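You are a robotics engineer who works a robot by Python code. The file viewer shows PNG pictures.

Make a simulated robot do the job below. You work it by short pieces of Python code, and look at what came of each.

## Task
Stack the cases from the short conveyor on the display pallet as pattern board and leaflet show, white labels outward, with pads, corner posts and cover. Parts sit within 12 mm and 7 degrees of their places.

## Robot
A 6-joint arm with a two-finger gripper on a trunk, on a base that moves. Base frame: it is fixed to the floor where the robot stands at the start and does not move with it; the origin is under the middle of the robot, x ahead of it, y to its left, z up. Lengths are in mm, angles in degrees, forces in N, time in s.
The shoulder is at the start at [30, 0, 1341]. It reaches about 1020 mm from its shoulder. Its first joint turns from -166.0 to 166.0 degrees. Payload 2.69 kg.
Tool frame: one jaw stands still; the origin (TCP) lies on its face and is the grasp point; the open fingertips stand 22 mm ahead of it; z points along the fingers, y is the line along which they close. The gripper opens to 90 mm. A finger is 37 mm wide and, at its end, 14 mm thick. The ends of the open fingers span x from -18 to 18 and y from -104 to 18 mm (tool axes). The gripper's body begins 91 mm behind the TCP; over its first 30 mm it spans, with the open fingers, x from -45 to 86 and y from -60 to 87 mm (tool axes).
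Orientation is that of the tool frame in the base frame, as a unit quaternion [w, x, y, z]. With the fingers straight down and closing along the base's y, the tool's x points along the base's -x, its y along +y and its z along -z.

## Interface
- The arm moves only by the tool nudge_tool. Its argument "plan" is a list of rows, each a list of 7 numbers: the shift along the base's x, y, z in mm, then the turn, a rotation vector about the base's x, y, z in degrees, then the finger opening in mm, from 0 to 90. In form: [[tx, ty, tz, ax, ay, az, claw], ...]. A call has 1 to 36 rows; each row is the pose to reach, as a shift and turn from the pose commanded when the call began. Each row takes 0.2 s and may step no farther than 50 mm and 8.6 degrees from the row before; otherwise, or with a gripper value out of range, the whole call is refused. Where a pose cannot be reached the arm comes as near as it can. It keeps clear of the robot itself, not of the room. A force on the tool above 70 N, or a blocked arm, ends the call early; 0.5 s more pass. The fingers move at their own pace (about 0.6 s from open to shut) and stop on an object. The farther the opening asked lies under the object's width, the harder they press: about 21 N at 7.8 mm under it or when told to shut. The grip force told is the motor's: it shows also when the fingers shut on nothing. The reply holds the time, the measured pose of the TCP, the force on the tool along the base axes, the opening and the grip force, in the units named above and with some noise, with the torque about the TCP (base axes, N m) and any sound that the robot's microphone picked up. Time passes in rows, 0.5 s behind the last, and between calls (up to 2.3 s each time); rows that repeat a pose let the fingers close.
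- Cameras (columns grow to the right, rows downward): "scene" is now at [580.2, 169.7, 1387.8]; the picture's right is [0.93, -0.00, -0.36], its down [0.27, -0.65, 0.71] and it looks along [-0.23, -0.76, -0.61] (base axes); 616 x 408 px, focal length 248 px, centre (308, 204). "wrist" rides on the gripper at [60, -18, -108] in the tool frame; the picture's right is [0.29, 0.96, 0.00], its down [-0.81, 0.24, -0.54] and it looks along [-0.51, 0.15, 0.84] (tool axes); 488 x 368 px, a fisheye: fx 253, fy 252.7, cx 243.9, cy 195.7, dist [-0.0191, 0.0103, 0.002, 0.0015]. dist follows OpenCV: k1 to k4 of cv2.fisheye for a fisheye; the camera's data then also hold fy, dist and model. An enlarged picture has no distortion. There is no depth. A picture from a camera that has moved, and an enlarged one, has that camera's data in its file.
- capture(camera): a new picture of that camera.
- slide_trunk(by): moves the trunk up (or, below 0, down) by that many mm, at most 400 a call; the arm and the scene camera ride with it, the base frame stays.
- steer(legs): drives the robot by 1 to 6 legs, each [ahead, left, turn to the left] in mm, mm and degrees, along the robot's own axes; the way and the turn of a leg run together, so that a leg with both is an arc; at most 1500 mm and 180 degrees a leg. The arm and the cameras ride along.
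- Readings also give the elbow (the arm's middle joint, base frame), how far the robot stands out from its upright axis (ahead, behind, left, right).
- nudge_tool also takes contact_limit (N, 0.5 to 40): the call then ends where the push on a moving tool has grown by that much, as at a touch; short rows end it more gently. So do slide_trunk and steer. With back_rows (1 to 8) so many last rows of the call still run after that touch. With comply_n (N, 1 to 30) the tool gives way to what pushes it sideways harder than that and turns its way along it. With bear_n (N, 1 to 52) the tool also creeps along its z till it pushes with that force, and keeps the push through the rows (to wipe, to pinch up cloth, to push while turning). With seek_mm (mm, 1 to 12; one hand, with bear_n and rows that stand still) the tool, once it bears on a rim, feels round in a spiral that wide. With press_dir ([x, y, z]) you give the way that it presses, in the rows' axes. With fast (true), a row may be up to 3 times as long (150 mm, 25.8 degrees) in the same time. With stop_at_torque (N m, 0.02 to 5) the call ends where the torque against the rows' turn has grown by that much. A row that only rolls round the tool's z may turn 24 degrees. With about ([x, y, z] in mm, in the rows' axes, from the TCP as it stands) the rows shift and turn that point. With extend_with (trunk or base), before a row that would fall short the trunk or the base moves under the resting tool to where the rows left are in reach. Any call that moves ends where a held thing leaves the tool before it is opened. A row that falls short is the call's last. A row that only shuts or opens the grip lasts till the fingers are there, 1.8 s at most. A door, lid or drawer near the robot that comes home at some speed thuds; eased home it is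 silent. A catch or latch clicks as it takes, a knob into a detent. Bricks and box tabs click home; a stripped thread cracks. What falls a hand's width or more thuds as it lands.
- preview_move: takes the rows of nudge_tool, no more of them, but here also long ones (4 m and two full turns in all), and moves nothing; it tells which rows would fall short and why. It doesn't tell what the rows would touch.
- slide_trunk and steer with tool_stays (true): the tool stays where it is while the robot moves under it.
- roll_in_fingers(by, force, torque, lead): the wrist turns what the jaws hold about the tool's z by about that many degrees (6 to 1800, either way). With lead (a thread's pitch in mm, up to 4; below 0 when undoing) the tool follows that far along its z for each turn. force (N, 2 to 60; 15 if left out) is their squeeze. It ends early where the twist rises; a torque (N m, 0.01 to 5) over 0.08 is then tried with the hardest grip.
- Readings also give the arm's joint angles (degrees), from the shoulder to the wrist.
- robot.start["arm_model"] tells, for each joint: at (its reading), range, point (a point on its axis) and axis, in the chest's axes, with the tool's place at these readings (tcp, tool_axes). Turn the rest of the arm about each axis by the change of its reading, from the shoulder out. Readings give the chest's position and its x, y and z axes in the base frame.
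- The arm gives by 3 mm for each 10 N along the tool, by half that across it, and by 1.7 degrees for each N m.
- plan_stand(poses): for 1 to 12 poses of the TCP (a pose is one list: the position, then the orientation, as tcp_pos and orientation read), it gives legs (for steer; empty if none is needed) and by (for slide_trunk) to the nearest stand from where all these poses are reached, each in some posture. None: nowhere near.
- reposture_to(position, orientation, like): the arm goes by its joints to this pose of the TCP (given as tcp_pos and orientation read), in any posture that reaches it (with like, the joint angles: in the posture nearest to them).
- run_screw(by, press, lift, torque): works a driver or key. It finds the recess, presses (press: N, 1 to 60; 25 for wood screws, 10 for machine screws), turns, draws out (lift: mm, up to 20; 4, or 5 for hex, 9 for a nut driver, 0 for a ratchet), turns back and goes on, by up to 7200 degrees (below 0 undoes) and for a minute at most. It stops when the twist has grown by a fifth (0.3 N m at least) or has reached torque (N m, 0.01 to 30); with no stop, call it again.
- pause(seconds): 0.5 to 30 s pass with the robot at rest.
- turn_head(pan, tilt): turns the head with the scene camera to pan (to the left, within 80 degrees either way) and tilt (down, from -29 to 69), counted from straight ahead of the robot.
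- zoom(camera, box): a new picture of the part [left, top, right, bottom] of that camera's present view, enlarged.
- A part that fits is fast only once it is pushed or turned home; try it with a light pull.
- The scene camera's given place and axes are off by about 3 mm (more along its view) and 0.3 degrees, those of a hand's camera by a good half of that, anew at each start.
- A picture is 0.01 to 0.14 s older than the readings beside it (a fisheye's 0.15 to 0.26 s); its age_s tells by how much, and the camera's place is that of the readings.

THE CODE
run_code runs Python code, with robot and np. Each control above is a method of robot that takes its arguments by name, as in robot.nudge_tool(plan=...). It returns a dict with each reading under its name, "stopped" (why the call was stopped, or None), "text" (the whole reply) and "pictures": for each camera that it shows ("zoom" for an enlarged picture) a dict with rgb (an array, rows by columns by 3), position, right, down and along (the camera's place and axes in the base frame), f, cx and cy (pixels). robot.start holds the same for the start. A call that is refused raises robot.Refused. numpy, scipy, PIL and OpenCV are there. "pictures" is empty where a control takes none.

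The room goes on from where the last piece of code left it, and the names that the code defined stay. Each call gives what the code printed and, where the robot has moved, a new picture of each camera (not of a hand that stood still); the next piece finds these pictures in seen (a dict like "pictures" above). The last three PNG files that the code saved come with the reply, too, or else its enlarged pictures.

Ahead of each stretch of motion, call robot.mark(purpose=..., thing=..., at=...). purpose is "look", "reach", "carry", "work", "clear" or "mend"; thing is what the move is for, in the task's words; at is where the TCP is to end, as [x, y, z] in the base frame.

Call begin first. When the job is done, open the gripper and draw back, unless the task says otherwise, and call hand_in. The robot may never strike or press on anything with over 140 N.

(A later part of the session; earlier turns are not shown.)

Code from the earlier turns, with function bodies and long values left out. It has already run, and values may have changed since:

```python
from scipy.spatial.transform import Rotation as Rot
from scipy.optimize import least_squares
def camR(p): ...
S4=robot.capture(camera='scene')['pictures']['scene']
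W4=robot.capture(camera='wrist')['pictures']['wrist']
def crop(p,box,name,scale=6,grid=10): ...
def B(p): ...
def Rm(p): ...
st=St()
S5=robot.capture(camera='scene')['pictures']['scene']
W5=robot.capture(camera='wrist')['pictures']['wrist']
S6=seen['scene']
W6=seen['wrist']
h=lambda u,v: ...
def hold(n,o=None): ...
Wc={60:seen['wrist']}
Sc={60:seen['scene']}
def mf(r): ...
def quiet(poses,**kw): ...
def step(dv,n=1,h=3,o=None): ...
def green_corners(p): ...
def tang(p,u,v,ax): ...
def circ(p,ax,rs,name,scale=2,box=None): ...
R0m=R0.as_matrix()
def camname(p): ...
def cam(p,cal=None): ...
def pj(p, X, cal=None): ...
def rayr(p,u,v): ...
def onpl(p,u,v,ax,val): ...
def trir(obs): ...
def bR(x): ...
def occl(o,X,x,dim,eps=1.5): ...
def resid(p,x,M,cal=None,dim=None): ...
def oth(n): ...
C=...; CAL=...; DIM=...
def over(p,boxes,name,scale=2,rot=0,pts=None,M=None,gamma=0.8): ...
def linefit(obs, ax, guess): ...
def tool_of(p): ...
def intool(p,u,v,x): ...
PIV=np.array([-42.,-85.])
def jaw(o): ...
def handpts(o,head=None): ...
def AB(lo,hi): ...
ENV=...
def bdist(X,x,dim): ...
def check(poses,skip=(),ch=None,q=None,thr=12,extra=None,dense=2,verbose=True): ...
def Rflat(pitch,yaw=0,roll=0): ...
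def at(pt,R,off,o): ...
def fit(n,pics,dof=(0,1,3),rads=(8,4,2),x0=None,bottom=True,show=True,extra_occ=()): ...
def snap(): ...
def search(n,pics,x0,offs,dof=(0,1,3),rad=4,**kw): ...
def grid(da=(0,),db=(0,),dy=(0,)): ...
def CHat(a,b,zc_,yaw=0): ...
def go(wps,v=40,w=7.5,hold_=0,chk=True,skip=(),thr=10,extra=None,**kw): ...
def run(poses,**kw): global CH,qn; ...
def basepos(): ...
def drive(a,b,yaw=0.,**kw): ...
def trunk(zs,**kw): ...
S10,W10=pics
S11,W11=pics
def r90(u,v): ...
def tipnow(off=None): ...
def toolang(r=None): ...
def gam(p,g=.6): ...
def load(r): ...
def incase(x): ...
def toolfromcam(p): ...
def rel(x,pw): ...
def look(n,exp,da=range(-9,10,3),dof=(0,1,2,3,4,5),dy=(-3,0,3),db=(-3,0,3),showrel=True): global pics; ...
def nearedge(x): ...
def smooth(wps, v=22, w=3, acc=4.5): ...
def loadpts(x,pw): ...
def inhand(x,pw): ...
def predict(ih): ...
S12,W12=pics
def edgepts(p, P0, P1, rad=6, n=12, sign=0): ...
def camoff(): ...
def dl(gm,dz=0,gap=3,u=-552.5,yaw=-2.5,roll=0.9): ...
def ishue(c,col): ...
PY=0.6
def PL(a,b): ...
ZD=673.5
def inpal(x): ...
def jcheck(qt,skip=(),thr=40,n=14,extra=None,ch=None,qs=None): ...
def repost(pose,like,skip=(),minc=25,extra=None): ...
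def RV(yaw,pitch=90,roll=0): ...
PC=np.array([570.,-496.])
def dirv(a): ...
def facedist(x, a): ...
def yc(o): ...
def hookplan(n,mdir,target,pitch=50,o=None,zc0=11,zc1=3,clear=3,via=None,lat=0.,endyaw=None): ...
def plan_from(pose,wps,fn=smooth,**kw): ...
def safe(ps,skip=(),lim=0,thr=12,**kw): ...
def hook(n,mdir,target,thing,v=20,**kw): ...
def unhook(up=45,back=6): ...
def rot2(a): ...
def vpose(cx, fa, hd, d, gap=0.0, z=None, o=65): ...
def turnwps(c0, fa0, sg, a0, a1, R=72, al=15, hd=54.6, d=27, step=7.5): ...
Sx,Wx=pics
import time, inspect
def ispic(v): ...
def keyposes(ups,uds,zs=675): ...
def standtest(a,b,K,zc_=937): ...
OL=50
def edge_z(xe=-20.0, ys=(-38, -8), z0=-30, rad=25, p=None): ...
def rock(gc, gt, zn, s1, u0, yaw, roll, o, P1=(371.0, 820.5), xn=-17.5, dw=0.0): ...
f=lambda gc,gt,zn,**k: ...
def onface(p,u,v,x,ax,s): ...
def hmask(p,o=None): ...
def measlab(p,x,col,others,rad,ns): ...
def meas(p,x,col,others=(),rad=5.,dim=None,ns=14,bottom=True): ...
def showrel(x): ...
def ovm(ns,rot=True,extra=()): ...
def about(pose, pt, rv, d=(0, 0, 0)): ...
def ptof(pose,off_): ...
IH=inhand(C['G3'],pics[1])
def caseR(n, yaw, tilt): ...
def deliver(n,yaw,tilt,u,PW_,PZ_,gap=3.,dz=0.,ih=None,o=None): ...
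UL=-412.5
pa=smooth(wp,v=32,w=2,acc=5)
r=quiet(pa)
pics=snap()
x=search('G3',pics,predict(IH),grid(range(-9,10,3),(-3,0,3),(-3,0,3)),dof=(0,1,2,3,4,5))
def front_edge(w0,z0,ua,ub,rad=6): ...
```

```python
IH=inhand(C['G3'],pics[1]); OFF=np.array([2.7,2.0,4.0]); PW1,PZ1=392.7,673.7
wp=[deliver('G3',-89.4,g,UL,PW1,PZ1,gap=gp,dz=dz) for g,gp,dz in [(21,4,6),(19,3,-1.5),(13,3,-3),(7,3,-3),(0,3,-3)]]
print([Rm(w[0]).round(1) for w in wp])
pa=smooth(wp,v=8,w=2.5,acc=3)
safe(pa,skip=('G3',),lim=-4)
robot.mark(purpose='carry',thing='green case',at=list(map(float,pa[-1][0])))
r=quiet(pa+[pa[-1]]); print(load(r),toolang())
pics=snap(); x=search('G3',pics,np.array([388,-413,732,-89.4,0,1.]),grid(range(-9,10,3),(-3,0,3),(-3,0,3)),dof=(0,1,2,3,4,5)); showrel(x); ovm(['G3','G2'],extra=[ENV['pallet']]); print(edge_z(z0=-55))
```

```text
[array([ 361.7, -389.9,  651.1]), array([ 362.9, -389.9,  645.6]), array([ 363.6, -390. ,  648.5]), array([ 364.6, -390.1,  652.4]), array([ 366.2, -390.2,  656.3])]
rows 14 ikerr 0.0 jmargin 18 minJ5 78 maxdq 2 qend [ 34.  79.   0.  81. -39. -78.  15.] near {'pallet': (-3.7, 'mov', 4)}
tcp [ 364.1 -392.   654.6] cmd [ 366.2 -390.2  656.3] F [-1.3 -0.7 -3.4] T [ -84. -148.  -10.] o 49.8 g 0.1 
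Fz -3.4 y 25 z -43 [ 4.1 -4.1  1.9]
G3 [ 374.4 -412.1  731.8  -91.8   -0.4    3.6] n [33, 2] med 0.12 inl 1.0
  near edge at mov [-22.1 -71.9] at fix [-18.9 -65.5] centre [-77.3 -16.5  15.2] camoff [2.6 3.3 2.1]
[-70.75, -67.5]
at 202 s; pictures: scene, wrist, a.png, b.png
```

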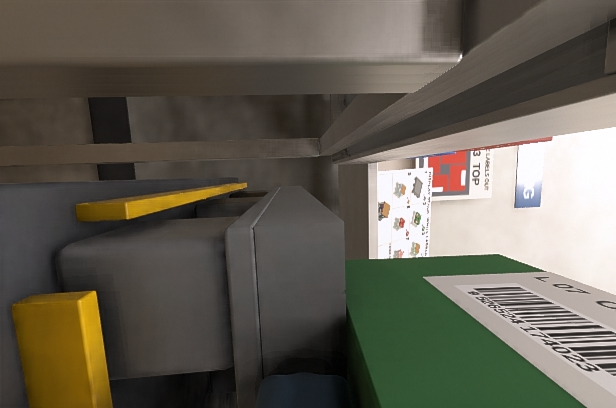

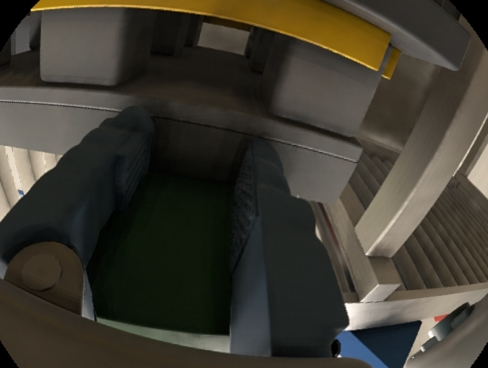

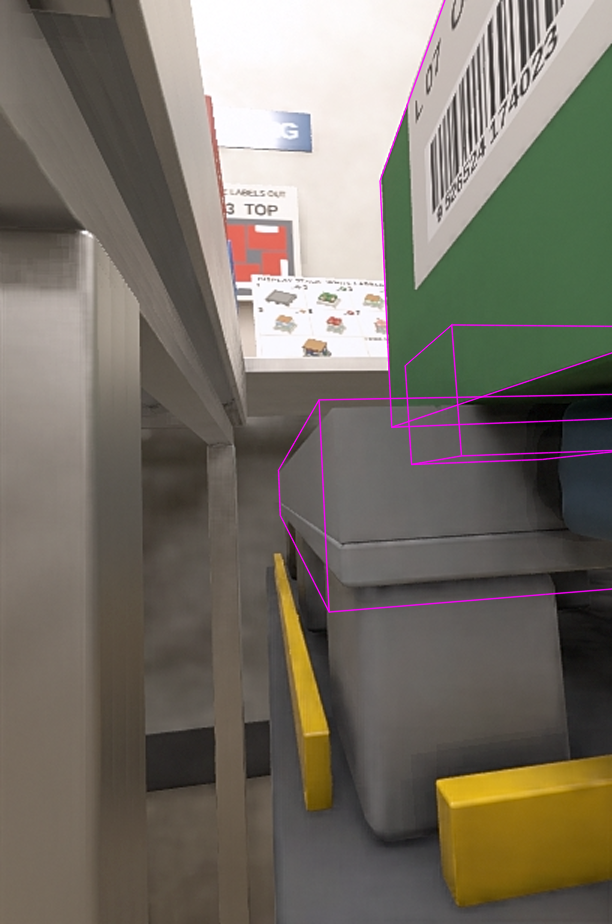

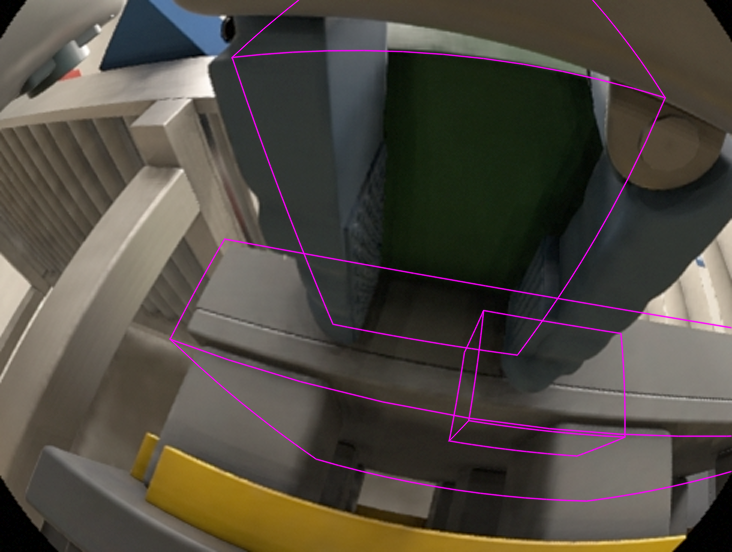

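```python
cur=(st.p,st.R,st.o); axp=dirv(1.0)
w1=about(cur,ptof(cur,[-19,7,-66]),[0,4.1,0],[-1,0,4.0]); w2=(w1[0]-B(axp*37),w1[1],OL)
w3=about(w2,ptof(w2,[-19,7,-29]),[0,-1.0,0],[0,0,12]); w4=(w3[0]+B(axp*38),w3[1],OL)
print([ptof(w,[-15.4,7,24.5]).round(1) for w in (cur,w1,w2,w3,w4)])
pa=smooth([w1,w2],v=10,w=2.5,acc=4)
robot.mark(purpose='work',thing='walk the green case onto the pallet',at=list(map(float,w4[0])))
r=quiet(pa); pics=snap(); ez=edge_z(z0=-40); print(load(r),ez)
assert max(ez)>-45
pb=smooth([w3],v=7,w=2.5,acc=5); pc=plan_from(pb[-1],[w4],v=10,acc=4)
r=quiet(pb+[pb[-1]]+pc); print(load(r),toolang())
pics=snap(); x=search('G3',pics,np.array([408,-412,735,-91,0,-2.]),grid(range(-12,13,3),(-3,0,3),(-3,0,3)),dof=(0,1,2,3,4,5)); showrel(x); ovm(['G3','G2']); print(edge_z(z0=-35))
```

```text
[array([ 389. , -382.1,  673.6]), array([ 388. , -382.1,  671.1]), array([ 351. , -382.8,  671.1]), array([ 351. , -382.8,  684. ]), array([ 389. , -382.1,  684. ])]
tcp [ 328.7 -393.8  654.5] cmd [ 327.  -390.9  655.5] F [ 0.9 -0.5 -1.5] T [-21. -70.   0.] o 49.8 g 0.0 
Fz -1.5 y 14 z -46 [-36.75, -33.0]
tcp [ 364.4 -391.   665.5] cmd [ 365.3 -390.2  668. ] F [-0.4 -0.4 -8.6] T [  1. 130. -30.] o 49.8 g 0.1 
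Fz -8.6 y -0 z 15 [ 3.8 -0.7  2.3]
G3 [ 417.1 -412.   736.4  -90.4   -0.1   -3.3] n [42, 10] med 0.09 inl 1.0
  near edge at mov [-22. -35.] at fix [-19.3 -30.5] centre [-72.6 -18.9  54. ] camoff [2.5 3.6 4.1]
[-35.0, -31.5]
at 206 s; pictures: scene, wrist, a.png, b.png
```

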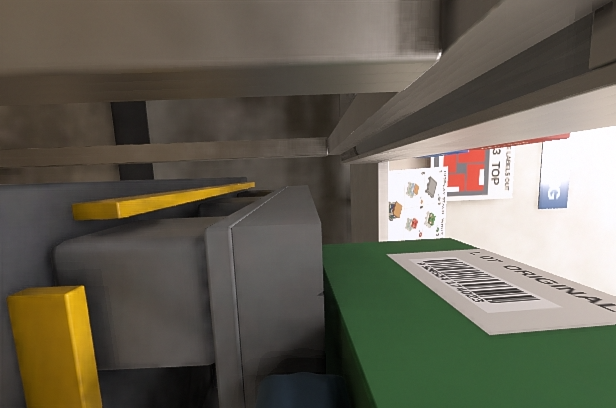

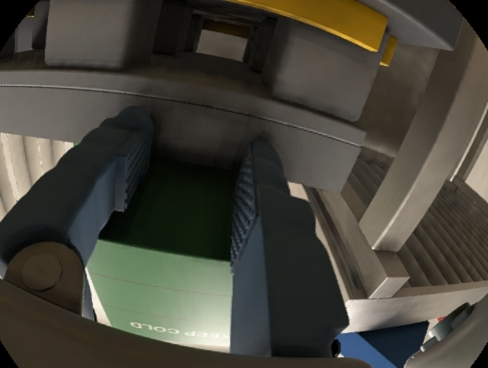

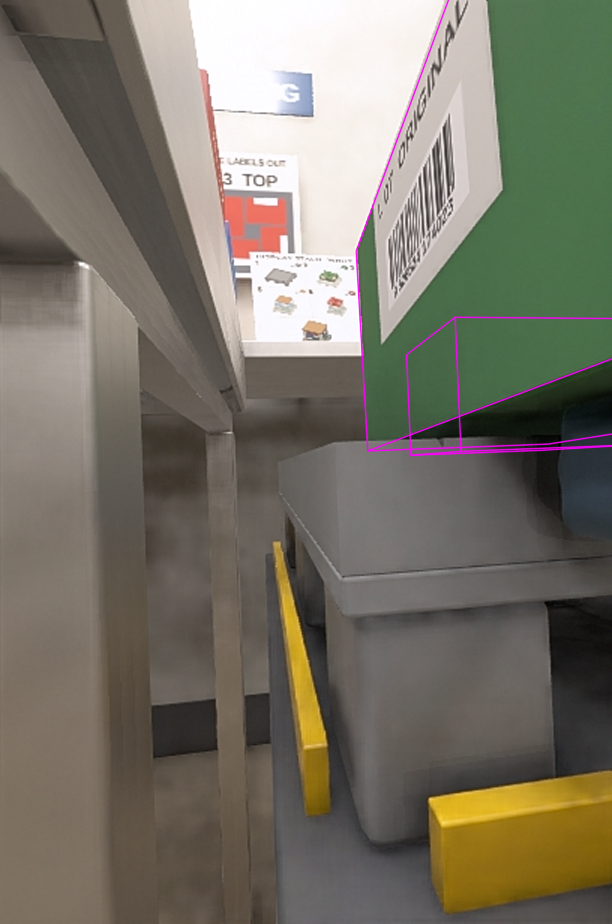

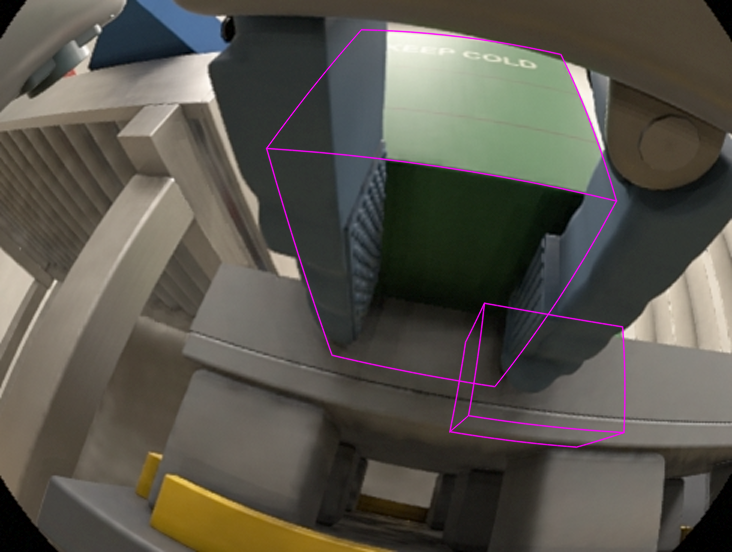

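```python
C['G3']=np.array([414,-412,731.8,-90.4,0,0.])
def pushpose(wface,u,z,yaw,flip=False,pitch=12,o=65):
    k={65:5.9,55:3.7,50:3.0,45:2.4}[o]; s=-1 if flip else 1
    return at(np.array([wface,u,z])+OFF,Rflat(pitch,yaw+s*k,180 if flip else 0),np.array([-14*s*(pitch>3),yc(o)-3,(24.5+(PIV+jaw(o)*107.3)[1])/2+.4]),o)
OFF=np.array([2.5,2.8,2.5])
cur=(st.p,st.R,st.o)
w1=(cur[0]+B([-1,0,-15]),cur[1],OL); w2=(cur[0]+B([-72,-1,-15]),cur[1],OL)
pe=pushpose(318,-412,745,0.3,flip=True)
Rq=[Rflat(12*s,3.3-9*s,-180*s) for s in(.1,.35,.65,1)]
mid=[at(np.array([314,-412,660+85*s])+OFF,R_,np.array([0,-30,22.]),50+15*s) for R_,s in zip(Rq[:3],(.3,.7,.9))]
pa=smooth([w1],v=8,acc=5); pb=plan_from(pa[-1],[w2]+mid+[pe],v=30,w=7.3,acc=10)
check(pa+pb,thr=25)
pf=pushpose(430,-410.5,745,0.6,flip=True); pg=pushpose(545,-410.5,745,0.6,flip=True)
pc=plan_from(pb[-1],[pf,pg],v=20,acc=5); check(pa+pb+pc,skip=('G3',),thr=25)
print(PL(57.3,84.7),inpal(C['G2']))
```

```text
rows 35 ikerr 0.0 jmargin 4 minJ5 62 maxdq 7 qend [  39.   57.    0.  103.  -38.  -62. -168.] near {'pallet': (-0.4, 'mov', 0), 'G3': (-12.3, 'fix', 0)}
rows 51 ikerr 0.0 jmargin 4 minJ5 34 maxdq 7 qend [  27.   76.    0.   54.  -42.  -34. -149.] near {'pallet': (-0.4, 'mov', 0)}
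[ 626.4 -410.7] [ 82.9 -55.6   0. ]
at 206 s; pictures: none, as the robot has not moved
```

```python
def clr(ps,n):
    out=[]
    for p,R,o in ps:
        P,L=handpts(o); X=(R.apply(P)+p)@R0m-OFF; x,dim=(C[n],DIM) if n in C else ENV[n]; out.append(round(float(bdist(X,x,dim).min())))
    return out
c_=clr(pa+pb,'G3'); print(c_); assert min(c_[3:])>=1
robot.mark(purpose='clear',thing='green case',at=list(map(float,pb[-1][0]))); r=quiet(pa+pb)
assert not r['stopped']
pics=snap(); x=search('G3',pics,C['G3'],grid(range(-6,7,3),(-3,0,3),(-3,0,3)),dof=(0,1,3)); print(camoff()); ovm(['G3','G2'],rot=False)
```

```text
[-9, -3, 2, 4, 4, 4, 5, 17, 17, 17, 17, 17, 17, 17, 17, 17, 17, 17, 16, 16, 16, 16, 16, 15, 15, 14, 13, 13, 12, 12, 12, 12, 12, 13, 13]
tcp [ 292.8 -442.6  738.3] cmd [ 293.3 -442.4  738.3] F [ 0.7 -0.8  0.4] T [11. 17.  0.] o 64.6 g 0.1 
G3 [ 415.4 -409.   731.8  -91.4    0.     0. ] n [38, 36] med 0.49 inl 0.84
[ 2.4 -0.3  1.9]
at 214 s; pictures: scene, wrist, a.png, b.png
```

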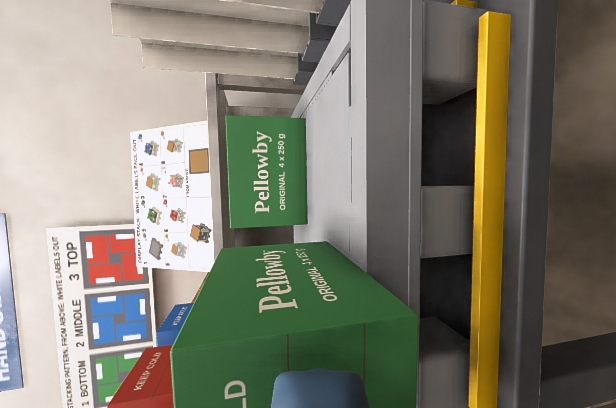

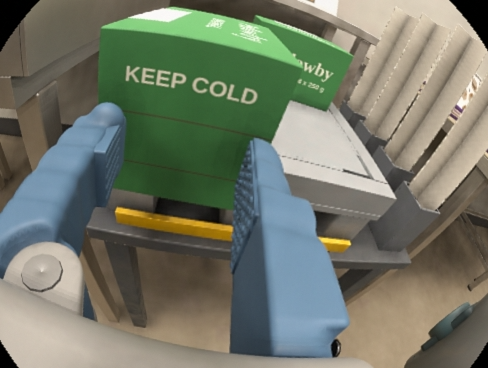

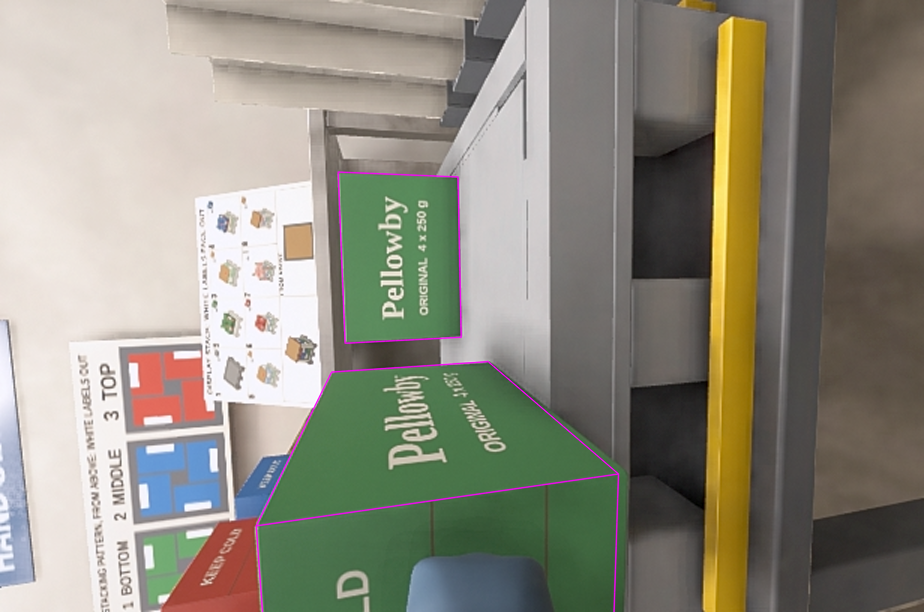

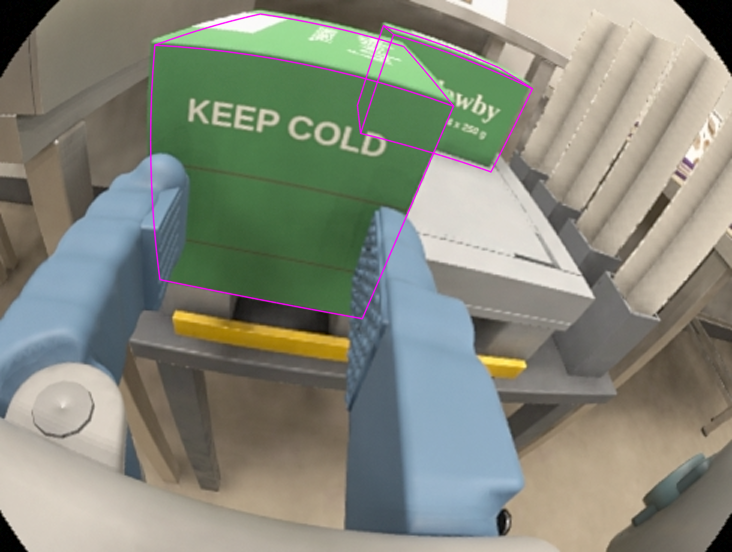

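```python
x=fit('G3',pics,dof=(0,1,2,3),rads=(4,3,2)); sv=C['G2'].copy(); x2=fit('G2',pics,dof=(0,1,2,3),rads=(4,3,2)); print(inpal(x),inpal(x2)); C['G2']=sv; C['G3'][2]=731.8
OFF=np.array([2.4,0.,2.])
pc=smooth([pushpose(333,-409.5,745,0.3,flip=True),pushpose(418,-409.5,745,0.6,flip=True)],v=18,acc=5)
safe(pc,skip=('G3',))
robot.mark(purpose='work',thing='push the green case to its place',at=list(map(float,pg[0]))); r=quiet(pc)
pics=snap(); x=search('G3',pics,np.array([500,-410,731.8,-89.4,0,0]),grid(range(-6,7,3),(-3,0,3),(-3,0,3)),dof=(0,1,2,3)); x2=fit('G2',pics,dof=(0,1,2,3),rads=(4,3,2)); print(inpal(x),inpal(x2),camoff()); ovm(['G3','G2'],rot=False)
```

```text
G3 [ 414.5 -409.1  733.1  -91.3    0.     0. ] n [36, 43] med 0.23 inl 0.93
G2 [ 654.6 -550.1  732.7  182.     0.     0. ] n [50, 35] med 0.26 inl 0.75
[-154.6   88.6   -1.9] [ 84.  -55.    1.4]
rows 10 ikerr 0.0 jmargin 5 minJ5 51 maxdq 3 qend [  33.   63.    0.   85.  -37.  -51. -162.] near {}
tcp [ 392.5 -444.6  737.4] cmd [ 393.4 -442.8  737.8] F [-3.   0.   0.3] T [-16. -61.  40.] o 64.6 g 0.2 
G3 [ 500.2 -406.9  734.3  -89.4    0.     0. ] n [30, 59] med 0.15 inl 0.99
G2 [ 655.2 -551.7  731.8  179.5    0.     0. ] n [50, 27] med 0.29 inl 0.84
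[-68.9  89.8  -0. ] [ 84.6 -56.6  -1.1] [ 2.4 -0.4  1. ]
at 217 s; pictures: scene, wrist, a.png, b.png
```

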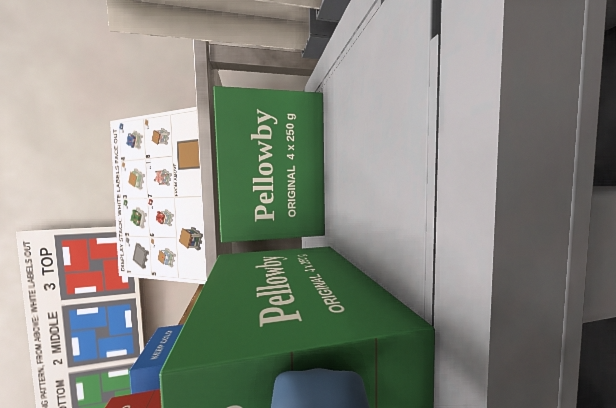

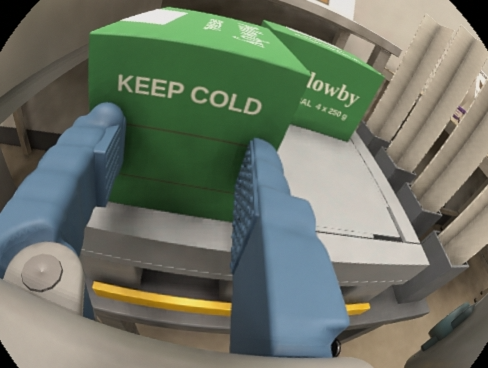

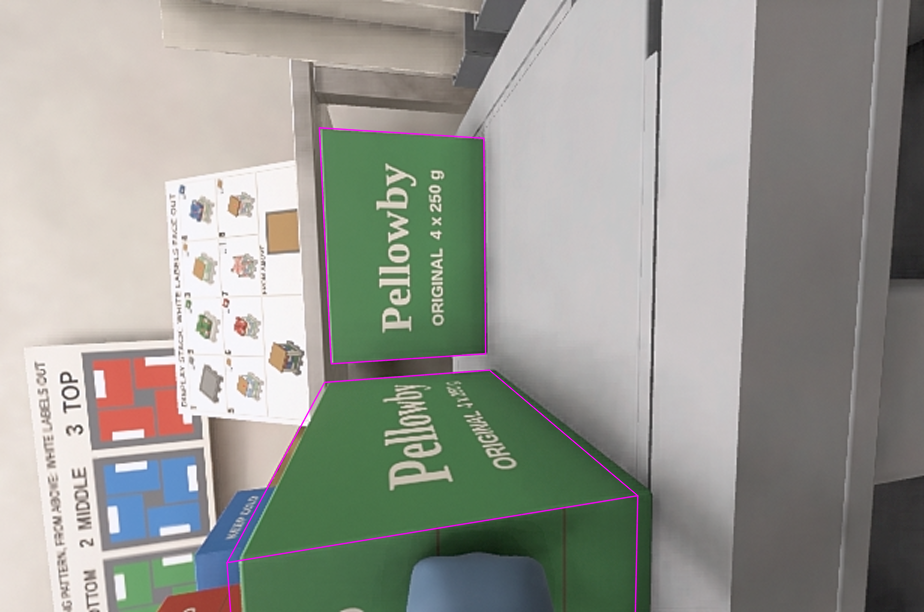

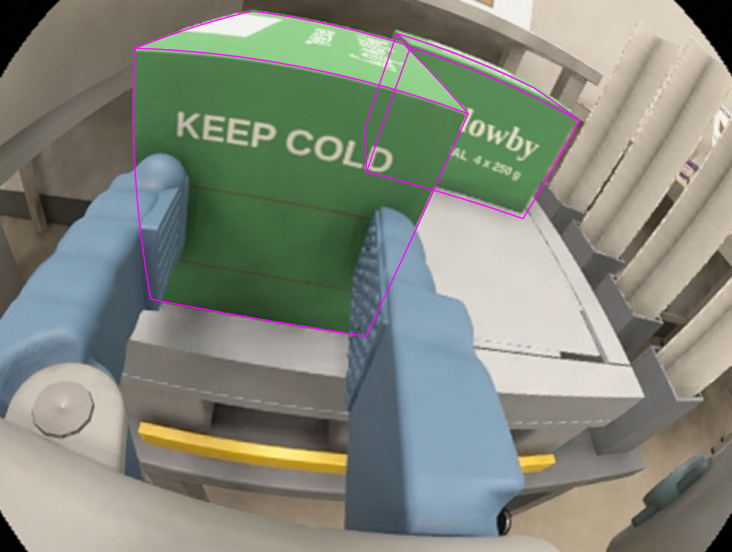

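```python
PAIRS=[([Sx,Wx],{'G3':np.array([370.5,77,876.7,-87.3,0,0]),'B1':C['B1'].copy(),'R2':C['R2'].copy()})]
def keep(ns): PAIRS.append((list(pics),{n:C[n].copy() for n in ns}))
keep(['G3','G2'])
pc=smooth([pushpose(534,-413,745,0.6,flip=True)],v=18,acc=5)
safe(pc,skip=('G3',))
r=quiet(pc)
pics=snap(); x=search('G3',pics,np.array([616,-411,733,-89.4,0,0]),grid(range(-6,7,3),(-3,0,3),(-3,0,3)),dof=(0,1,2,3)); x2=fit('G2',pics,dof=(0,1,2,3),rads=(4,3,2)); print(inpal(x),inpal(x2),camoff()); ovm(['G3','G2'],rot=False); keep(['G3','G2'])
```

```text
rows 11 ikerr 0.0 jmargin 11 minJ5 36 maxdq 4 qend [  28.   75.    0.   56.  -42.  -36. -149.] near {}
tcp [ 508.7 -448.7  737. ] cmd [ 509.4 -446.3  737.8] F [-4.3 -1.   0.8] T [  6. -28. 150.] o 64.6 g 0.4 
G3 [ 616.2 -411.4  734.2  -89.2    0.     0. ] n [11, 65] med 0.29 inl 1.0
G2 [ 655.8 -550.9  730.6  180.6    0.     0. ] n [51, 23] med 0.18 inl 0.79
[47.1 84.1  0.2] [ 85.2 -55.7  -0. ] [2.  1.8 1.6]
at 219 s; pictures: scene, wrist, a.png, b.png
```

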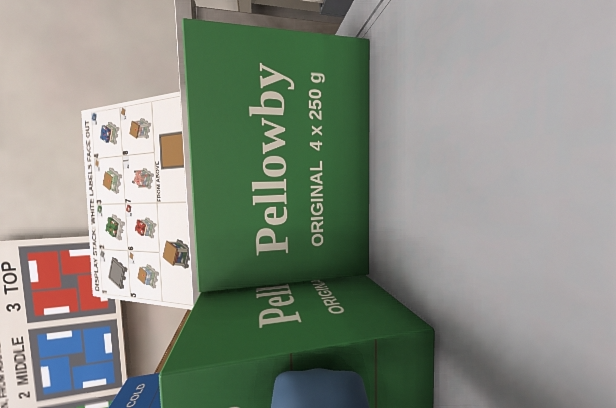

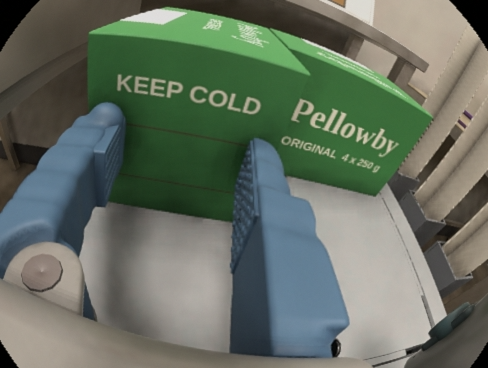

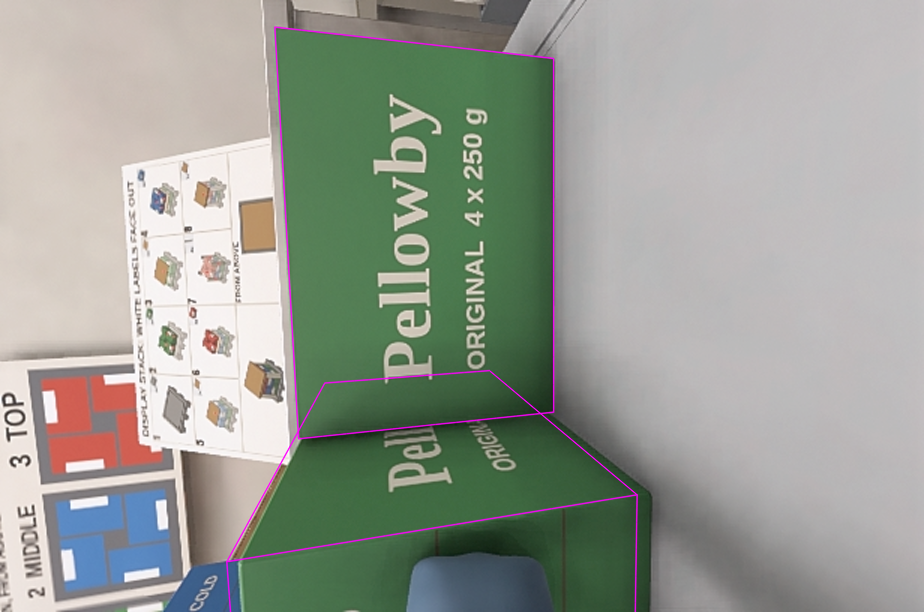

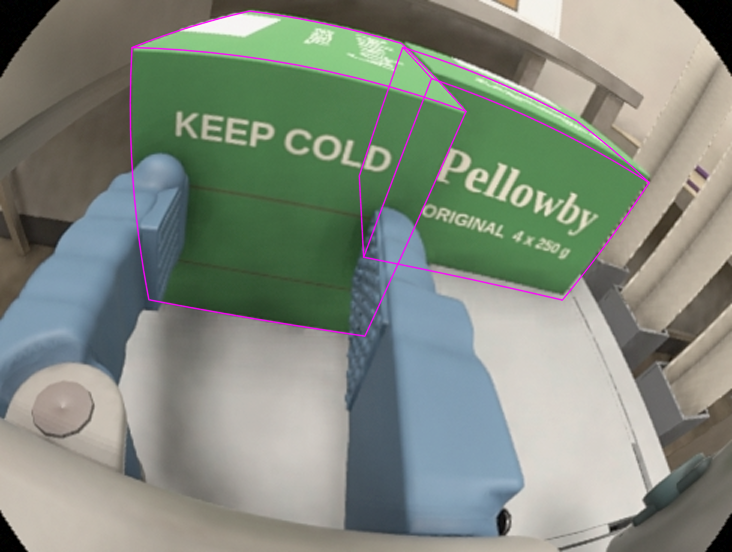

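```python
def calib(iters=3,apply=True):
    global CAL
    items=[(pp,n,np.array(x,float),d) for pp,d in PAIRS for n,x in d.items()]
    for rad in (6,4,2.5)[:iters]:
        D=[]
        for pp,n,x,d in items:
            o_=[(d[k],DIM) for k in d if k!=n]; D.append([meas(p,x,n[0],o_,rad) for p in pp])
        xs=np.array([it[2][:4] for it in items]); c0=np.r_[CAL['scene'],CAL['wrist']]
        sig=np.array([3,3,5,.3,.3,.3,1.7,1.7,2.5,.17,.17,.17])
        def f(v):
            cal={'scene':v[:6],'wrist':v[6:12]}; out=[v[:12]/sig*0.6]
            for i,(pp,n,x,d) in enumerate(items):
                y=x.copy(); y[:4]=v[12+4*i:16+4*i]; out.append((y[:4]-xs[i])*.02)
                out+=[resid(p,y,M,cal) for p,M in zip(pp,D[i]) if len(M)]
            return np.concatenate(out)
        v0=np.r_[c0,xs.ravel()]; e0=np.mean(np.abs(f(v0)))
        s=least_squares(f,v0,loss='cauchy',f_scale=max(.5,rad/4))
        for i,it in enumerate(items): it[2][:4]=s.x[12+4*i:16+4*i]
        CAL={'scene':s.x[:6].copy(),'wrist':s.x[6:12].copy()}; print(rad,round(e0,2),np.mean(np.abs(s.fun)).round(2),s.x[:12].round(2).tolist())
    for it,d in zip(items,D): print(it[1],it[2][:4],[len(m) for m in d])
CAL0=dict(CAL)
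with np.printoptions(precision=2): calib()
```

```text
6 0.97 0.6 [-4.64, 2.94, 4.13, -0.13, 1.02, -0.08, 0.5, 1.27, 0.93, -0.32, 0.09, -0.18]
4 0.52 0.47 [-4.75, 3.79, 4.04, 0.01, 1.06, -0.09, 0.56, 1.07, 0.65, -0.46, -0.07, -0.01]
2.5 0.36 0.35 [-5.17, 4.73, 3.99, 0.28, 1.04, -0.08, 0.36, 0.66, 0.25, -0.46, -0.04, 0.08]
G3 [369.48  77.78 880.17 -86.49] [44, 22]
B1 [ 380.66 -173.41  879.27   52.91] [14, 32]
R2 [ 595.65 -193.04  879.61  179.45] [14, 36]
G3 [ 498.08 -406.83  732.81  -89.52] [50, 64]
G2 [ 652.51 -549.88  732.37  182.34] [52, 58]
G3 [ 614.01 -411.13  732.77  -89.21] [28, 59]
G2 [ 654.53 -550.01  732.78  181.08] [54, 50]
at 219 s; pictures: none, as the robot has not moved
```

```python
CAL=dict(CAL0)
Ci={k:C[k].copy() for k in ['R3','G4','B4','B3','B2','R4']}
Ci.update(R1=np.array([436.4,217.3,876.7,2.9,0,0]),G1=np.array([435.4,411,876.7,-1.2,0,0]),G2=np.array([436,-163,876.7,180,0,0.]),B1=np.array([436,27,876.7,0,0,0.]),G3=np.array([594,27,876.7,0,0,0.]),R2=np.array([594,-166,876.7,180,0,0.]))
for p in (S4,W4,S5,W5): p['hm']=np.zeros(p['rgb'].shape[:2],np.uint8)
for p in (W4,W5): p.pop('hm'); hmask(p,90)
sv=dict(C); C.clear(); C.update({k:v.copy() for k,v in Ci.items()})
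for n in ['G2','B1','G3','R2']: search(n,[S4,W4,S5,W5],C[n],grid((-4,0,4),(-4,0,4),(-2,0,2)))
Ci=dict(C); C.clear(); C.update(sv)
PAIRS.append(([S4,W4],Ci)); PAIRS.append(([S5,W5],Ci))
src=inspect.getsource(calib).replace("out.append((y[:4]-xs[i])*.02)","out.append((y[:4]-xs[i])*.02); out.append([(y[2]-d[n][2]*0-(731.8 if y[2]<800 else 876.7))*.5])")
src=src.replace("    for it,d in zip(items,D): print","    for it,d in list(zip(items,D))[:7]: print")
exec(src)
with np.printoptions(precision=2): calib()
```

```text
G2 [ 440.2 -166.5  876.7  181.3    0.     0. ] n [63, 5, 26, 30] med 0.2 inl 0.98
B1 [438.6  25.7 876.7   2.8   0.    0. ] n [55, 25, 19, 51] med 0.27 inl 0.86
G3 [595.3  26.7 876.7  -1.9   0.    0. ] n [62, 34, 41, 74] med 0.28 inl 0.93
R2 [ 596.9 -165.5  876.7  180.3    0.     0. ] n [34, 57, 55, 64] med 0.29 inl 0.87
6 0.59 0.47 [-3.86, 2.37, 5.9, -0.32, 0.81, -0.28, -0.06, 1.52, 2.69, 0.06, 0.22, -0.18]
4 0.4 0.39 [-3.84, 2.69, 5.89, -0.26, 0.84, -0.21, -0.0, 1.5, 2.78, 0.03, 0.21, -0.11]
2.5 0.37 0.36 [-3.78, 2.76, 6.14, -0.29, 0.79, -0.18, 0.05, 1.66, 2.77, 0.1, 0.18, -0.08]
G3 [369.52  76.8  879.03 -86.41] [42, 21]
B1 [ 381.27 -173.32  877.12   52.5 ] [15, 36]
R2 [ 595.6  -191.97  876.71  179.62] [11, 36]
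G3 [ 499.52 -406.76  731.97  -89.02] [53, 59]
G2 [ 653.24 -549.68  731.95  181.49] [51, 44]
G3 [ 615.99 -411.96  731.74  -89.59] [28, 64]
G2 [ 656.77 -549.72  731.95  181.42] [52, 43]
at 219 s; pictures: none, as the robot has not moved
```

```python
exec(inspect.getsource(tool_of).replace('[60.4,-17.3,-107.2]','[62.6,-18.1,-107.6]'))
pc=smooth([(st.p+B([10.8,0.8,0]),st.R,st.o)],v=5,acc=3)
r=quiet(pc)
pb=smooth([(st.p+B([-45,0,4]),st.R,st.o)],v=25,acc=10)
robot.mark(purpose='clear',thing='green case',at=list(map(float,pb[-1][0]))); r=quiet(pb)
pics=snap(); x=search('G3',pics,np.array([626.5,-411,731.8,-89.4,0,0]),grid(range(-6,7,3),(-3,0,3),(-3,0,3)),dof=(0,1,2,3)); x2=fit('G2',pics,dof=(0,1,2,3),rads=(4,3,2)); print(inpal(x),inpal(x2),camoff()); keep(['G3','G2'])
deck=(np.r_[PC,ZD-1,PY,0,0],np.array([285.,285,2]))
ovm(['G3','G2'],rot=False,extra=[deck])
```

```text
tcp [ 520.7 -444.4  738.1] cmd [ 520.2 -445.5  737.8] F [-3.7 -0.4  0.9] T [ -2. -58.  70.] o 64.2 g 0.1 
tcp [ 476.1 -445.3  743.2] cmd [ 475.2 -445.5  741.8] F [-0.4  0.4  0.2] T [ 39. -13. -20.] o 64.2 g 0.1 
G3 [ 625.3 -410.5  732.2  -89.3    0.     0. ] n [38, 58] med 0.43 inl 0.95
G2 [ 657.1 -550.1  731.7  179.8    0.     0. ] n [50, 38] med 0.25 inl 0.83
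[56.2 84.9  0.1] [ 86.5 -55.   -0.8] [1.6 1.6 3.2]
at 222 s; pictures: scene, wrist, a.png, b.png
```

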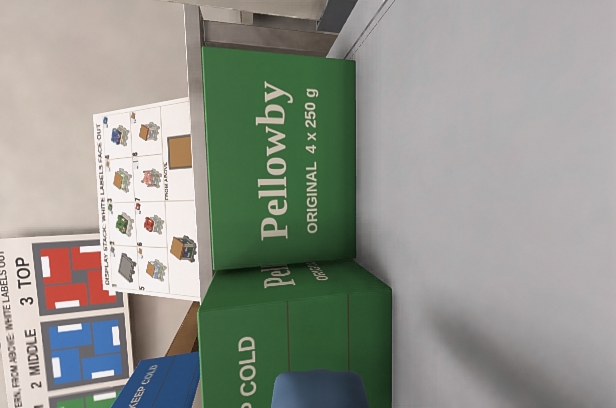

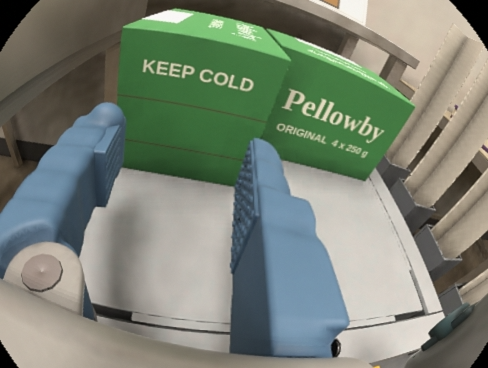

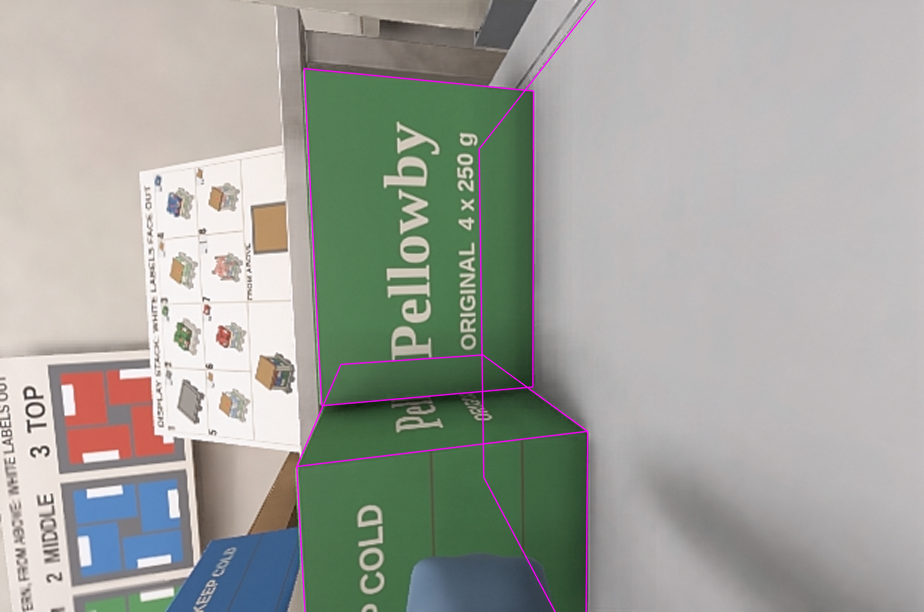

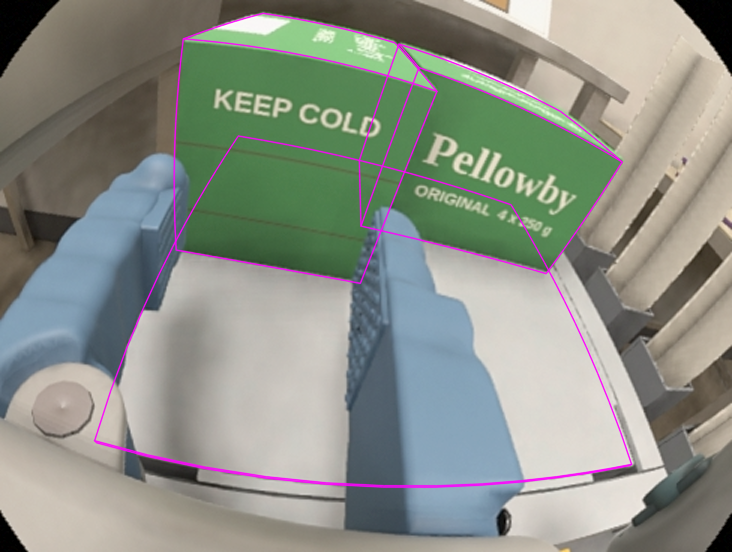

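```python
C['G3'][2]=731.8; C['G2'][2]=731.8
OFF=np.array([2.,1.5,1.])
def forkpose(wtip,u,ztop,yaw,ycom=-12,roll=1.9,pitch=0,o=50):
    # fixed fingertip at wtip, finger tops at ztop, tool y=ycom over u
    R=Rflat(pitch,yaw,roll); p=np.array([wtip,0,ztop])-Rm(R.apply([-16.5,7,24.5])); p[1]=u-Rm(R.apply([0,ycom,55]))[1]
    return (B(p+OFF),R,o)
x=C['G1']; pe=forkpose(290,x[1],808,x[3]+3)
w1=at([330,-412,752],Rflat(11,-4,-178),np.array([0,-30,22.]),62)
mid=[at([w_,u_,z_],Rflat(pt,0,rl),np.array([0,-25,22.]),50) for w_,u_,z_,pt,rl in [(262,-330,765,8,-155),(252,-100,785,5,-100),(255,150,790,2,-45),(262,340,791,0,-8)]]
pa=smooth([w1]+mid+[pe],v=44,w=7.5,acc=12); check(pa,thr=40)
```

```text
rows 32 ikerr 0.0 jmargin 10 minJ5 42 maxdq 8 qend [-53.  63.   0.  83.  54. -69. -24.] near {'pallet': (35.4, 'head', 0), 'G1': (36.3, 'mov', 31), 'B1': (28.3, 'mov', 14)}
at 222 s; pictures: none, as the robot has not moved
```

```python
robot.mark(purpose='reach',thing='green case at the rail',at=list(map(float,pa[-1][0]))); r=quiet(pa)
pics=snap(); x=search('G1',pics,C['G1'],grid(range(-6,7,3),(-3,0,3),(-2,0,2)),dof=(0,1,2,3)); showrel(x); keep(['G1']); print(toolang())
front_edge(354,815,330,500); front_edge(354,745,330,500)
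ovm(['G1'],extra=[ENV['conv']])
```

```text
tcp [267.7 420.1 792.8] cmd [268.  419.7 792.3] F [ 1.3 -1.   0.8] T [ 3. 22. 10.] o 49.3 g 0.0 
G1 [382.2 408.8 874.9   1.2   0.    0. ] n [71, 13] med 0.21 inl 1.0
  near edge at mov [-25.7  58.9] at fix [-23.6  61.4] centre [-82.5 -15.1 115.1] camoff [ 1.6  0.  -0.5]
[ 3.5 -0.   1.9]
edge [341.4 811.5] [8, 7] 0.14
edge [342.8 748.3] [9, 3] 0.21
at 229 s; pictures: scene, wrist, a.png, b.png
```

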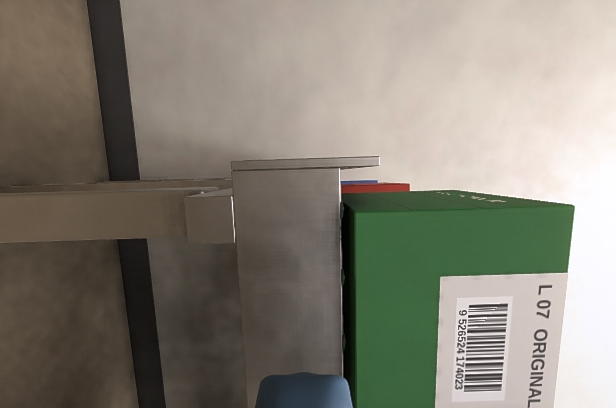

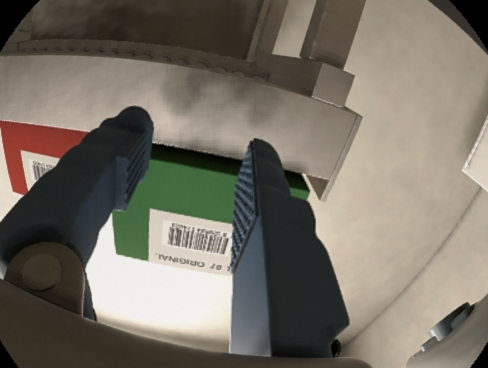

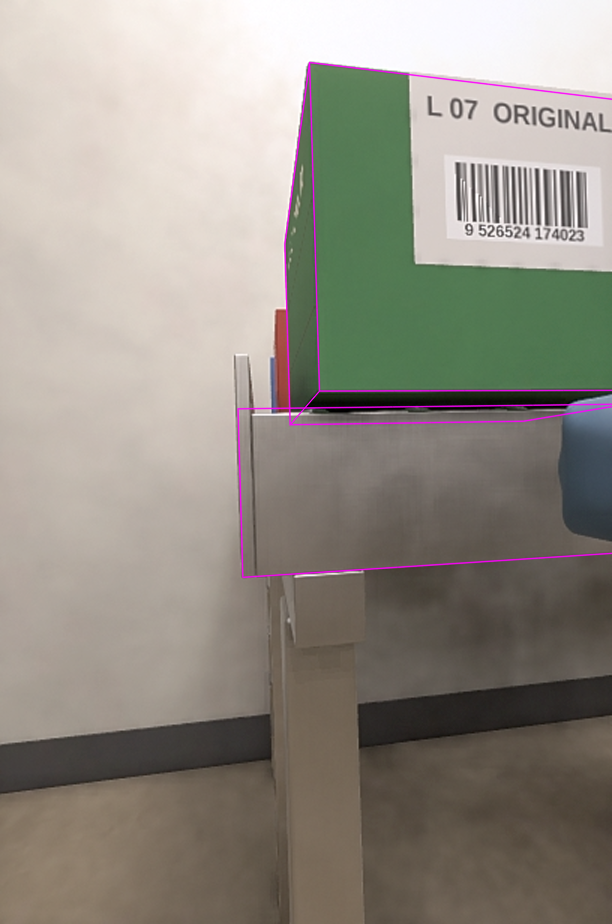

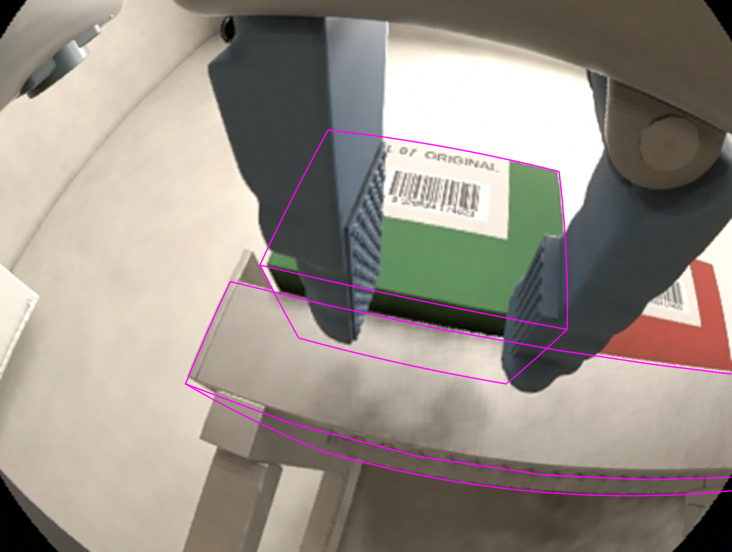

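```python
CAL1=dict(CAL)
for nm,c_ in (('old',CAL0),('new',CAL1)):
    CAL=c_; print(nm); front_edge(354,815,330,500); front_edge(354,745,330,500)
CAL=CAL1
def relcam(pp):
    Rw=camR(pp[1]); return Rw.T@(np.array(pp[0]['position'])-pp[1]['position']), Rot.from_matrix(Rw.T@camR(pp[0])).as_euler('xyz',degrees=True)
with np.printoptions(precision=2):
    for pp,d in PAIRS: print(*relcam(pp))
    for i in range(4):
        pp=snap(); print('now',*relcam(pp),Rm(pp[0]['position']),Rm(pp[1]['position']))
print(st.r['head pan, tilt'])
```

```text
old
edge [351.5 814.2] [9, 7] 0.15
edge [348.8 747.8] [10, 9] 0.24
new
edge [341.4 811.5] [8, 7] 0.14
edge [342.8 748.3] [9, 3] 0.21
[95.12 55.74 79.76] [-20.46 -30.91 109.62]
[95.15 55.63 81.18] [-20.48 -30.94 109.69]
[94.36 55.3  80.32] [-20.47 -30.84 109.63]
[96.12 58.04 79.83] [-20.35 -30.93 109.52]
[95.16 57.32 79.92] [-20.39 -30.91 109.64]
[93.56 54.99 80.54] [-20.49 -30.8  109.7 ]
[93.99 57.99 81.97] [-20.35 -30.91 109.66]
now [93.99 57.99 81.97] [-20.35 -30.91 109.66] [191.16 513.9  795.1 ] [160.05 397.14 729.4 ]
now [93.99 57.99 81.97] [-20.35 -30.91 109.66] [191.16 513.9  795.1 ] [160.05 397.14 729.4 ]
now [93.99 57.99 81.97] [-20.35 -30.91 109.66] [191.16 513.9  795.1 ] [160.05 397.14 729.4 ]
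now [93.99 57.99 81.97] [-20.35 -30.91 109.66] [191.16 513.9  795.1 ] [160.05 397.14 729.4 ]
[0.0, 10.0]
at 229 s; pictures: none, as the robot has not moved
```

```python
allp=[pp for pp,d in PAIRS]+[[S10,W10],[S11,W11],[S12,W12],[S6,W6]]+[[Sc[k],Wc[k]] for k in Sc]
rc=[relcam(pp) for pp in allp]; rc=[c for c in rc if np.abs(c[1]-[-20.4,-30.9,109.6]).max()<1]
TB=np.mean([c[0] for c in rc],0); RB=Rot.from_euler('xyz',np.mean([c[1] for c in rc],0),degrees=True).as_matrix(); print(len(rc),TB,np.std([c[0] for c in rc],0),np.std([c[1] for c in rc],0))
def setpose(p,o,R): p['position']=o; p['right'],p['down'],p['along']=R.T.copy()
def tie(pp):
    s,w=pp
    if s.get('tied'): return pp
    Rw=Rot.from_matrix([camR(w),camR(s)@RB.T]).mean().as_matrix(); ow=(np.array(w['position'])+np.array(s['position'])-Rw@TB)/2
    setpose(w,ow,Rw); setpose(s,ow+Rw@TB,Rw@RB); s['tied']=True; return pp
def snap(): return tie([robot.capture(camera=c)['pictures'][c] for c in ('scene','wrist')])
for pp,d in PAIRS: tie(pp)
CAL=dict(CAL0)
with np.printoptions(precision=2): calib()
front_edge(354,815,330,500); front_edge(354,745,330,500)
x=fit('G1',pics,dof=(0,1,2,3),rads=(5,3,2)); showrel(x); ovm(['G1'],extra=[ENV['conv']])
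```

```text
16 [95.3 56.6 80.9] [0.9 0.9 0.8] [0.1 0.1 0.1]
6 0.69 0.51 [-4.06, 2.78, 5.58, -0.22, 0.95, -0.27, 0.46, 2.33, 3.32, 0.09, 0.16, -0.17]
4 0.42 0.41 [-4.52, 3.35, 5.6, -0.2, 1.08, -0.13, 0.48, 2.11, 3.2, 0.01, 0.06, -0.1]
2.5 0.39 0.38 [-3.93, 3.55, 5.28, -0.22, 0.96, 0.01, 0.33, 2.18, 3.03, 0.06, -0.01, 0.03]
G3 [369.63  76.4  879.02 -86.62] [40, 24]
B1 [ 379.65 -174.46  877.07   52.02] [17, 39]
R2 [ 595.39 -193.1   876.52  179.64] [13, 38]
G3 [ 499.71 -406.49  731.73  -89.03] [55, 59]
G2 [ 654.42 -549.33  731.37  180.99] [52, 44]
G3 [ 616.06 -411.35  731.58  -89.3 ] [28, 58]
G2 [ 655.47 -549.75  731.87  182.94] [51, 46]
edge [333.5 809.7] [10, 7] 0.1
edge [341.8 747.5] [10, 5] 0.24
G1 [380.4 408.4 873.9   1.1   0.    0. ] n [72, 11] med 0.21 inl 0.94
  near edge at mov [-23.7  56.8] at fix [-21.5  59.4] centre [-80.5 -15.1 113.1] camoff [ 1.4  0.4 -1.5]
at 229 s; pictures: a.png, b.png
```

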